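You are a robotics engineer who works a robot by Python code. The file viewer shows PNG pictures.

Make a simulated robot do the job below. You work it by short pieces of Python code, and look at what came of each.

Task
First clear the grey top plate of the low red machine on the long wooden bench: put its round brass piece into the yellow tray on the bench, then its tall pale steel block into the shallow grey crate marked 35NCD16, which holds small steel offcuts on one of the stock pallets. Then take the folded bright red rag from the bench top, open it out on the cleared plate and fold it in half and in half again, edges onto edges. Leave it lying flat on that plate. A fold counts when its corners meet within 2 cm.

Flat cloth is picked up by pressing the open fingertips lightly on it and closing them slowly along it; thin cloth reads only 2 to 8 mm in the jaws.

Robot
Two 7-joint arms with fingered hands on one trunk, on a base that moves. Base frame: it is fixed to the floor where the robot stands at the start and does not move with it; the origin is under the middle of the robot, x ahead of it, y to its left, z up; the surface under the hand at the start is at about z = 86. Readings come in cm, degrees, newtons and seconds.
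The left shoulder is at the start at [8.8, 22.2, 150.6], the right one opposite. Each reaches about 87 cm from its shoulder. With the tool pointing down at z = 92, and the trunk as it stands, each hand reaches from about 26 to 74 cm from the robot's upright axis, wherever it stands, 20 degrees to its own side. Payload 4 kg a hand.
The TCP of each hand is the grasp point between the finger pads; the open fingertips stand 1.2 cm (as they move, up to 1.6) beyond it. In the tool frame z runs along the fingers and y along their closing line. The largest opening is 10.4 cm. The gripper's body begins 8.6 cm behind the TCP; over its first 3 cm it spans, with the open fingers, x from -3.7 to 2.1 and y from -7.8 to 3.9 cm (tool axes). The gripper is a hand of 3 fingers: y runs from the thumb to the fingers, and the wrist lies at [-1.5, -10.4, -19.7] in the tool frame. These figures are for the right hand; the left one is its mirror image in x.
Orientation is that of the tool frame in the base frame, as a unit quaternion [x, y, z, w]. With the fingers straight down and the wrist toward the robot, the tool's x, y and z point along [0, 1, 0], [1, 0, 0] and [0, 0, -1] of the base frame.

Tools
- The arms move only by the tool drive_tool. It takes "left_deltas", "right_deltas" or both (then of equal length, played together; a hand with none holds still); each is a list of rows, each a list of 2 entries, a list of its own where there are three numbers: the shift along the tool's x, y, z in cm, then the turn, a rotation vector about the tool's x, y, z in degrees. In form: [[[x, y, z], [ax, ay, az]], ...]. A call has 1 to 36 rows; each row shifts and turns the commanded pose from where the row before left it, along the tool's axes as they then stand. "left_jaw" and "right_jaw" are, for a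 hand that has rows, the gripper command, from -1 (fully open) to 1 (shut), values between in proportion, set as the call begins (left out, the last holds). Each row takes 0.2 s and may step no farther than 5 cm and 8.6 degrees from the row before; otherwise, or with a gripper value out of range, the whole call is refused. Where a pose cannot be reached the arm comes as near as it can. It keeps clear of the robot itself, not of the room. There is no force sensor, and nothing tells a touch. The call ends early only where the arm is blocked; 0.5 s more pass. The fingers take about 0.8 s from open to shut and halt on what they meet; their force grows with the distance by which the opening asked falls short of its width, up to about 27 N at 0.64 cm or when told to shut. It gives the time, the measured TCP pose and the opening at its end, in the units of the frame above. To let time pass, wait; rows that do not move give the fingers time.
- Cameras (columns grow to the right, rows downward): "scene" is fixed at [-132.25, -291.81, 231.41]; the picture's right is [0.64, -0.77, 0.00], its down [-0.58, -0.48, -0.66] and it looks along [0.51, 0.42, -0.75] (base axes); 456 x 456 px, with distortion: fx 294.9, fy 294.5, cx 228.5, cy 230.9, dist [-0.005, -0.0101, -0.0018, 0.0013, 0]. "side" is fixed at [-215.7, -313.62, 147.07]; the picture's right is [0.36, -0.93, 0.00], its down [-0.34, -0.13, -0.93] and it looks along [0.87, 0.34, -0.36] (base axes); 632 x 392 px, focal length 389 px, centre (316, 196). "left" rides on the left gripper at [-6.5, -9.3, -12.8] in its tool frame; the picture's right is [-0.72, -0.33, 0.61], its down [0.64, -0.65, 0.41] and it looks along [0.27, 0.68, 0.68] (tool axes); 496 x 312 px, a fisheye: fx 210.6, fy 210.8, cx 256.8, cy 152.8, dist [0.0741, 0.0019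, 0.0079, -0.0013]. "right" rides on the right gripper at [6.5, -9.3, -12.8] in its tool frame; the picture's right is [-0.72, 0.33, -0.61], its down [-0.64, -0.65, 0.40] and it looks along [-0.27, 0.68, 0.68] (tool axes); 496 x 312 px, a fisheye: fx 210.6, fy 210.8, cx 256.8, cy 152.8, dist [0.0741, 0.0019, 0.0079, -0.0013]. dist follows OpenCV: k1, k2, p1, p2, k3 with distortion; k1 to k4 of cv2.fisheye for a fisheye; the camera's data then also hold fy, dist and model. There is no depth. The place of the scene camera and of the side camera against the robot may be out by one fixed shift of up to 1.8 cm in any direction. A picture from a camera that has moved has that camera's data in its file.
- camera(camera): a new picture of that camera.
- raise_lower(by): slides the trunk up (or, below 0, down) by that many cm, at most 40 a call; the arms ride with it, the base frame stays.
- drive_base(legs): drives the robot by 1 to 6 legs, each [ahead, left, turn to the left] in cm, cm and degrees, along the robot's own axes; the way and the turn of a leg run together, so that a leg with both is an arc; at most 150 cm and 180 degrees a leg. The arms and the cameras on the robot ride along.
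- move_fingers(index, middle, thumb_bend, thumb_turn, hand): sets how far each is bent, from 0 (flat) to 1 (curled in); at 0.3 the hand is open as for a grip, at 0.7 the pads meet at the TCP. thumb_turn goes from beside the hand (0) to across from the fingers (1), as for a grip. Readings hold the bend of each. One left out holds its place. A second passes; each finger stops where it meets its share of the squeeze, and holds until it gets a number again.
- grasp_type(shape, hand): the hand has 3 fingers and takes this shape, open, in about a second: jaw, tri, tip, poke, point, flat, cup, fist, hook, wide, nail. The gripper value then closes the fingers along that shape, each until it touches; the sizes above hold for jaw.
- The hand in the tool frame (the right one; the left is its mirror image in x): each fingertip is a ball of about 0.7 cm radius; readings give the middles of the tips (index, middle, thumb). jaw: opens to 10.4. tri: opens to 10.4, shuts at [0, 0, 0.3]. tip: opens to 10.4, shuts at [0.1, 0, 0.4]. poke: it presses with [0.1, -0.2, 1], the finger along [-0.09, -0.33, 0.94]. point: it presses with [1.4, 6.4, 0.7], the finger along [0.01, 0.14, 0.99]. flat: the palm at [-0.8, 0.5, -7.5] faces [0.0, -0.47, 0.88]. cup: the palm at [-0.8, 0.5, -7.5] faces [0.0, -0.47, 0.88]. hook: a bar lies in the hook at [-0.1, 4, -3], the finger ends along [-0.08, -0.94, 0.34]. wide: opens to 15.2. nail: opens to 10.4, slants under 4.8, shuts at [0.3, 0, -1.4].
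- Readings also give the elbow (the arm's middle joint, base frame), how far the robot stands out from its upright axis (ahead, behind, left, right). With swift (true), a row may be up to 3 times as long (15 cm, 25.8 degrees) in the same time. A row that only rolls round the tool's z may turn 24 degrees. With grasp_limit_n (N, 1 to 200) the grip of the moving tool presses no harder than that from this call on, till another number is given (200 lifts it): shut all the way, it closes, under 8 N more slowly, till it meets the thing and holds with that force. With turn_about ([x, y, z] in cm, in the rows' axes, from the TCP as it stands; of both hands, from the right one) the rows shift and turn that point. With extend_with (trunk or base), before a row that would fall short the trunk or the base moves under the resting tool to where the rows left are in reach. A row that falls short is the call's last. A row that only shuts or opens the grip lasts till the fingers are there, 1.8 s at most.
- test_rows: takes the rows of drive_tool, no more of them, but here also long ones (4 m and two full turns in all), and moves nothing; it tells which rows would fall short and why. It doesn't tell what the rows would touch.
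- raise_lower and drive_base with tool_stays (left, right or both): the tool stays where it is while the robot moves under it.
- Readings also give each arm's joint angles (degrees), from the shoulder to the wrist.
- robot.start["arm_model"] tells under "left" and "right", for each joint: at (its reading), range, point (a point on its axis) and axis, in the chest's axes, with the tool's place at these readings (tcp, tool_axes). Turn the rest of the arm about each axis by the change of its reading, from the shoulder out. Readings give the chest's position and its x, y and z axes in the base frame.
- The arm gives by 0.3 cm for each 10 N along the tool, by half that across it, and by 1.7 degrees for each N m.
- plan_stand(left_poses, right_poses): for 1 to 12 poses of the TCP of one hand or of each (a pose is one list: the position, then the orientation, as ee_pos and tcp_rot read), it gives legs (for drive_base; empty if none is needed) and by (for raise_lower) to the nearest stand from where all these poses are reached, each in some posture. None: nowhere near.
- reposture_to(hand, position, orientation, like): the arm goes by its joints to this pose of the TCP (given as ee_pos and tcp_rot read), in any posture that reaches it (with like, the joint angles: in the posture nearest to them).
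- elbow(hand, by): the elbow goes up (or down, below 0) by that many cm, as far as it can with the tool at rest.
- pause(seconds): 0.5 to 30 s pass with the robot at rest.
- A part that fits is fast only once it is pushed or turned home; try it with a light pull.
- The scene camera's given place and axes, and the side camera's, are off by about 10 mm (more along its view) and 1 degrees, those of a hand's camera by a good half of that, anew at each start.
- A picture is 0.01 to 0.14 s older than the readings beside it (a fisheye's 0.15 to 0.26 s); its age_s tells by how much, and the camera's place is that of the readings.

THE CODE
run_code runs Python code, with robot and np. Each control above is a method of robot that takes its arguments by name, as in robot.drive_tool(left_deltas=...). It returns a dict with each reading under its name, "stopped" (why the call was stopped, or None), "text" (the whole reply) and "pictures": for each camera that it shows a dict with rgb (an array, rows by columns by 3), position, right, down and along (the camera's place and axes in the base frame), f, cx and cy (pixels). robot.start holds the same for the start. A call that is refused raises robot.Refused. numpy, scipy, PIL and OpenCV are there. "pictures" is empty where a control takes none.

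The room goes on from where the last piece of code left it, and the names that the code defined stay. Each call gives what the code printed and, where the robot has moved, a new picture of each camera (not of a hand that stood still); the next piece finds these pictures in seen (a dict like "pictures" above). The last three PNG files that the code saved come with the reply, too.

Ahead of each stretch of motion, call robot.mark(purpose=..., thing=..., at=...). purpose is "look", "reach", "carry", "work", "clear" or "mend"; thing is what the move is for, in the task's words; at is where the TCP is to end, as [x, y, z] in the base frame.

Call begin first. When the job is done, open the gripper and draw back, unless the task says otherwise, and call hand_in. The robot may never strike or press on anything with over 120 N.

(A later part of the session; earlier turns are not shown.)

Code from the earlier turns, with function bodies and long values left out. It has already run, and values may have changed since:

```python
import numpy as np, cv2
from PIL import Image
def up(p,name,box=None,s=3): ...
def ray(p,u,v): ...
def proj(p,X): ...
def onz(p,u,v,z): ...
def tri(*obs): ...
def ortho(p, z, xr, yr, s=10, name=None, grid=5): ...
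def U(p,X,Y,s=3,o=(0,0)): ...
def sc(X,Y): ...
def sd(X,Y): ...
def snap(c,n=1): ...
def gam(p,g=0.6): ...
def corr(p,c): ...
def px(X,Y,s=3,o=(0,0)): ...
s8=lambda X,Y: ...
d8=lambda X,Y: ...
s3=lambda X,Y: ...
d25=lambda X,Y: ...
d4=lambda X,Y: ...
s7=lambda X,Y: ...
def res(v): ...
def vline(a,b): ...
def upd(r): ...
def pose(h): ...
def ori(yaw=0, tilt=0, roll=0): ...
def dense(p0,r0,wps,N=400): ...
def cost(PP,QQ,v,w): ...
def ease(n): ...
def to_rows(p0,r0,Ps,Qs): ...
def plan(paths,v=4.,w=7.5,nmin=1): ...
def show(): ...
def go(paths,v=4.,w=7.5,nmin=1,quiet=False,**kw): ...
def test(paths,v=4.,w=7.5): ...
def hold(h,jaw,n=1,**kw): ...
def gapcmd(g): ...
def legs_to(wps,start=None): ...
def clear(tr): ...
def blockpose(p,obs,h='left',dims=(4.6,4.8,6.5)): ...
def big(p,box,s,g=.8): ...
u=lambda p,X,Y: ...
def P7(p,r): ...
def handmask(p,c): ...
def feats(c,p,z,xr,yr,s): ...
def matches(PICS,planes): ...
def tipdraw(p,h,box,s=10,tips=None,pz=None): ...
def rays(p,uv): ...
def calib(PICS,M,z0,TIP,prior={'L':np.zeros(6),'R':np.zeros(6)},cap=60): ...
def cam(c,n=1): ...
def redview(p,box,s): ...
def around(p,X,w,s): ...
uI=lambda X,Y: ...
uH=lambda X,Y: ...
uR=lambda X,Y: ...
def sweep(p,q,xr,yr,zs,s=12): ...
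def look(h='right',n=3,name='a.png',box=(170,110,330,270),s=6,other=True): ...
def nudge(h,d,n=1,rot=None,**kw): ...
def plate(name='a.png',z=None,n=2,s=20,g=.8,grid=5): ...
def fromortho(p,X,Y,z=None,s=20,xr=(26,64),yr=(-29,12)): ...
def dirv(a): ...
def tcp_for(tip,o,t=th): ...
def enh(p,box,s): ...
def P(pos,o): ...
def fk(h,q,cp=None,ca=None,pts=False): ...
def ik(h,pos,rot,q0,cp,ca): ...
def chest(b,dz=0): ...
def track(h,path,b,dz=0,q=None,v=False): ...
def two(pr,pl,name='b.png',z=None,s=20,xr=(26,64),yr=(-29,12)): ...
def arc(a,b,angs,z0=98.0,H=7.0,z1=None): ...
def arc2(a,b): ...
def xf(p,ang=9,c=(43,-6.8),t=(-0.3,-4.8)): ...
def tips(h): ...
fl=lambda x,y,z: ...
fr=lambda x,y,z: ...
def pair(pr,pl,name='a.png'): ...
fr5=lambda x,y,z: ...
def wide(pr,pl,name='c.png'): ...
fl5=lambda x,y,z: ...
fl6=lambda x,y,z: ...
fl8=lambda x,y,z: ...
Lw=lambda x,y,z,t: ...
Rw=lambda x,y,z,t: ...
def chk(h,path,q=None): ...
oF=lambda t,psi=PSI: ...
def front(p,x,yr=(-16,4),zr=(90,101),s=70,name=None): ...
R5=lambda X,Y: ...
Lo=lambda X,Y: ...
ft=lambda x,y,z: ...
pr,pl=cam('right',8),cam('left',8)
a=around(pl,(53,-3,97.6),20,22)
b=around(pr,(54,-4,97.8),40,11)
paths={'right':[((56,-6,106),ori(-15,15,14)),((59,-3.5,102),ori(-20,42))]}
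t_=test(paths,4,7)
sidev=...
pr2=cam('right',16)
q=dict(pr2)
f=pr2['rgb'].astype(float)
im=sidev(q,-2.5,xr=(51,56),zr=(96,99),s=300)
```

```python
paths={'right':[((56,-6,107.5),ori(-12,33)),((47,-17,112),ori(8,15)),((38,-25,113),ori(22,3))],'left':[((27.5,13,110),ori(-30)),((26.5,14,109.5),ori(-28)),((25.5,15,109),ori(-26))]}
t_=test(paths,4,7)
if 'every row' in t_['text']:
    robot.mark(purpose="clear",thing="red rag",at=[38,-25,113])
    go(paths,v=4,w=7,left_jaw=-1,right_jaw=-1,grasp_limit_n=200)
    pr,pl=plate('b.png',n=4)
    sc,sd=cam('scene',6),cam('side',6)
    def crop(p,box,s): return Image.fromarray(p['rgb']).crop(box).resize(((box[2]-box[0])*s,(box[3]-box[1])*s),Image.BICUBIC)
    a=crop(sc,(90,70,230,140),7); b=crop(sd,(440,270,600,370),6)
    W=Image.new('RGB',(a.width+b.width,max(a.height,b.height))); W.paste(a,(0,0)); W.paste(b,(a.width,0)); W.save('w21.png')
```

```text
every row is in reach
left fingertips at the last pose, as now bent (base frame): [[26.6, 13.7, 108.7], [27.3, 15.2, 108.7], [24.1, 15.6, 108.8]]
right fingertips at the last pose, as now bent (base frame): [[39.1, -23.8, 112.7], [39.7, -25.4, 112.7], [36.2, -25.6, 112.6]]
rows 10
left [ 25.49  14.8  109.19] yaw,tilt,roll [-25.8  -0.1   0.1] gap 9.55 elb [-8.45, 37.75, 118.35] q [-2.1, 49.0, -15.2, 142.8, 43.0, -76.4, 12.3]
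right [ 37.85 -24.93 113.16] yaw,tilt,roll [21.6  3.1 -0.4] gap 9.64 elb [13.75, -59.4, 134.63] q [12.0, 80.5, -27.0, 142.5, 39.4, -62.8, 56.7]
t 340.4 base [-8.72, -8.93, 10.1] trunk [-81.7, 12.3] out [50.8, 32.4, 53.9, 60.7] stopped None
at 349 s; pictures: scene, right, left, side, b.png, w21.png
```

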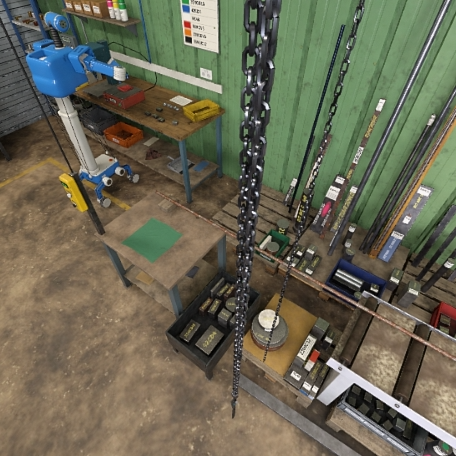

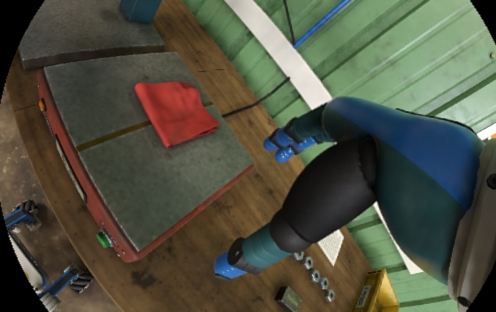

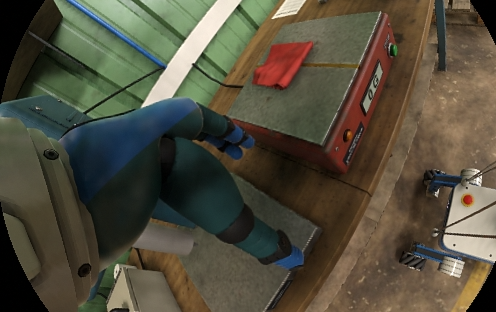

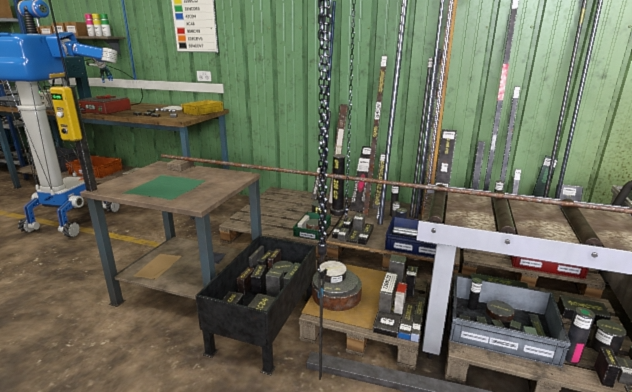

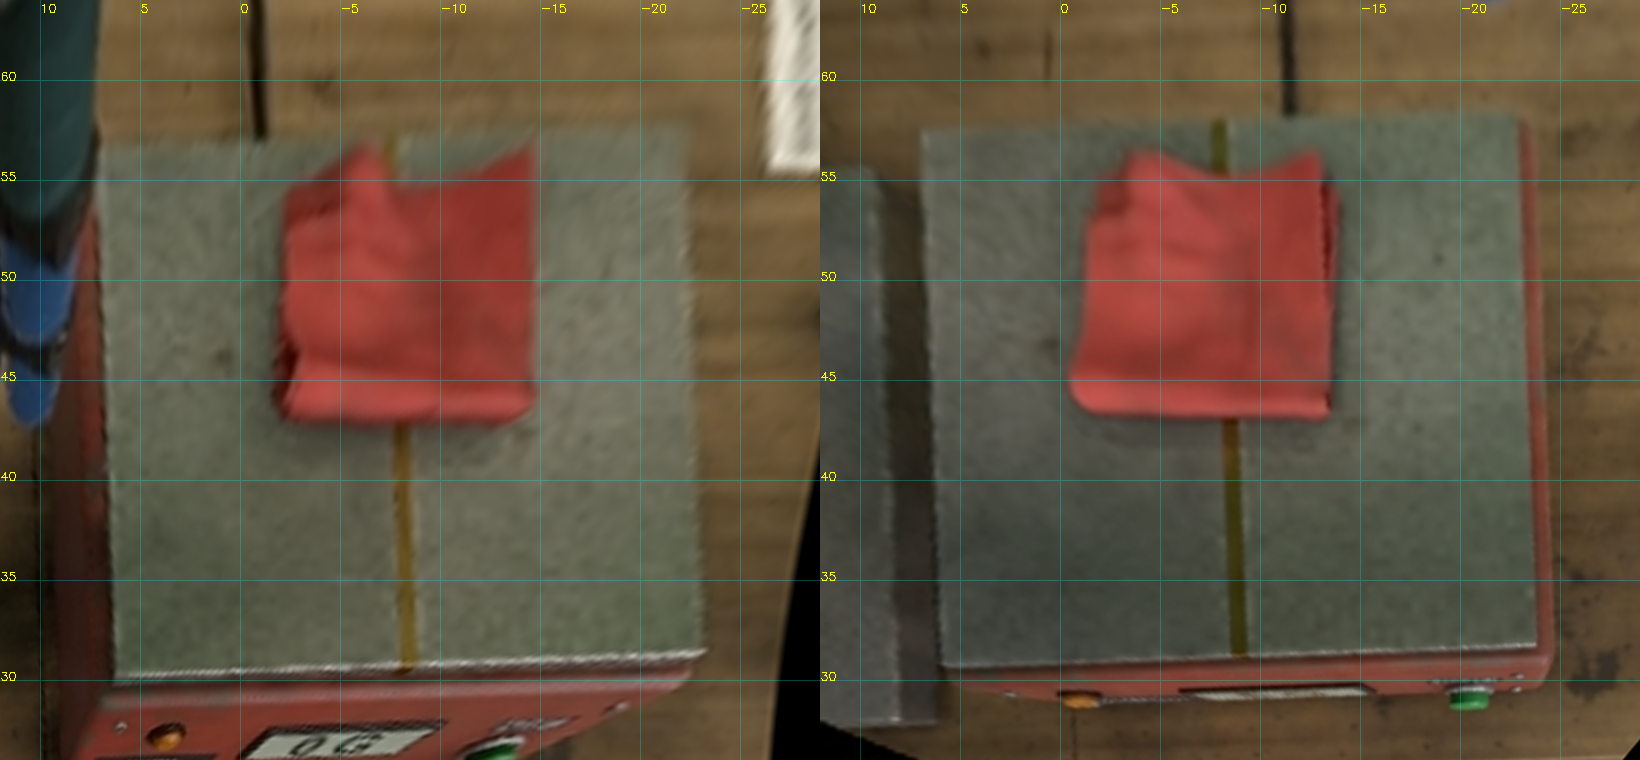

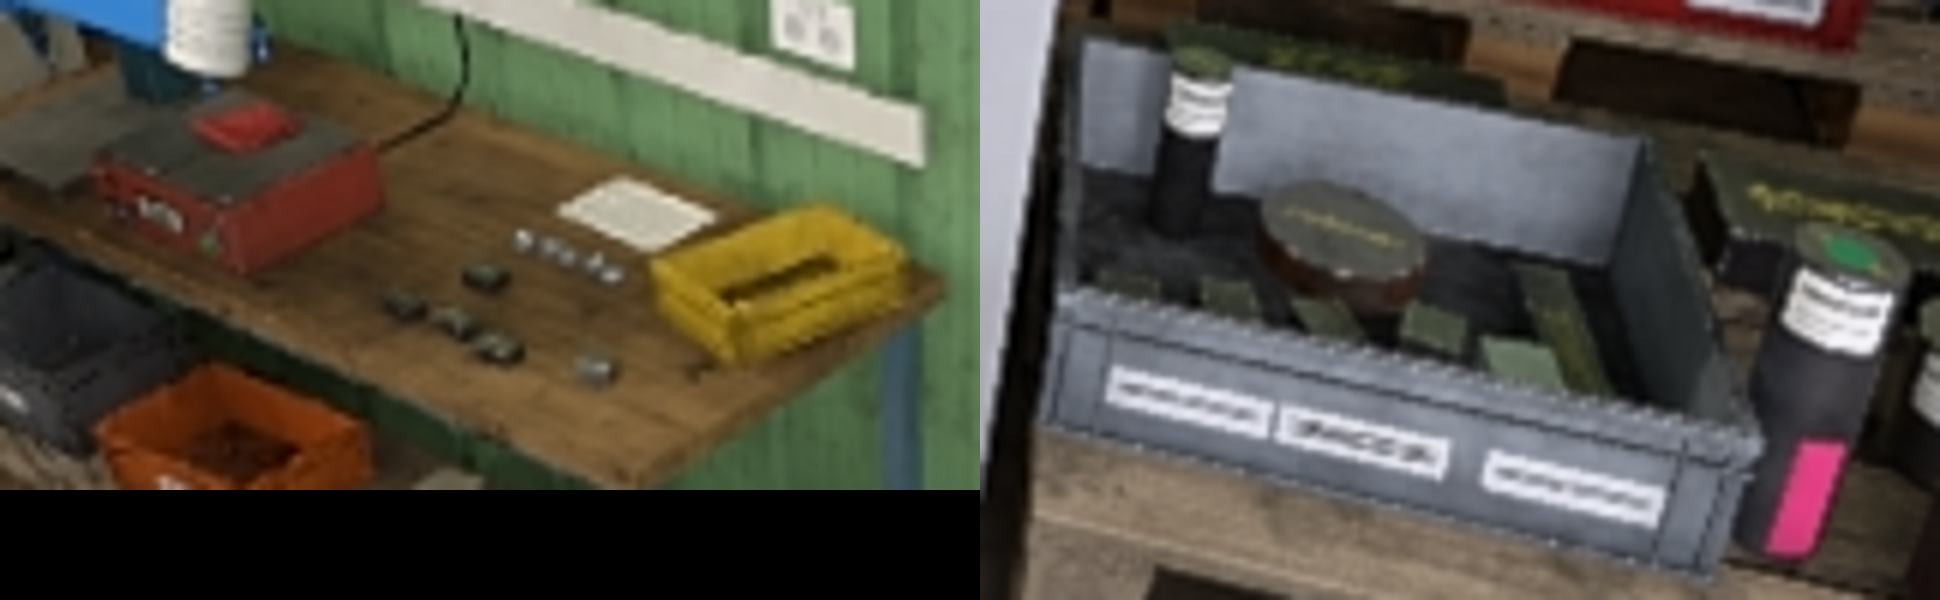

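Request:
hand_in()

```text
Handed in.
```

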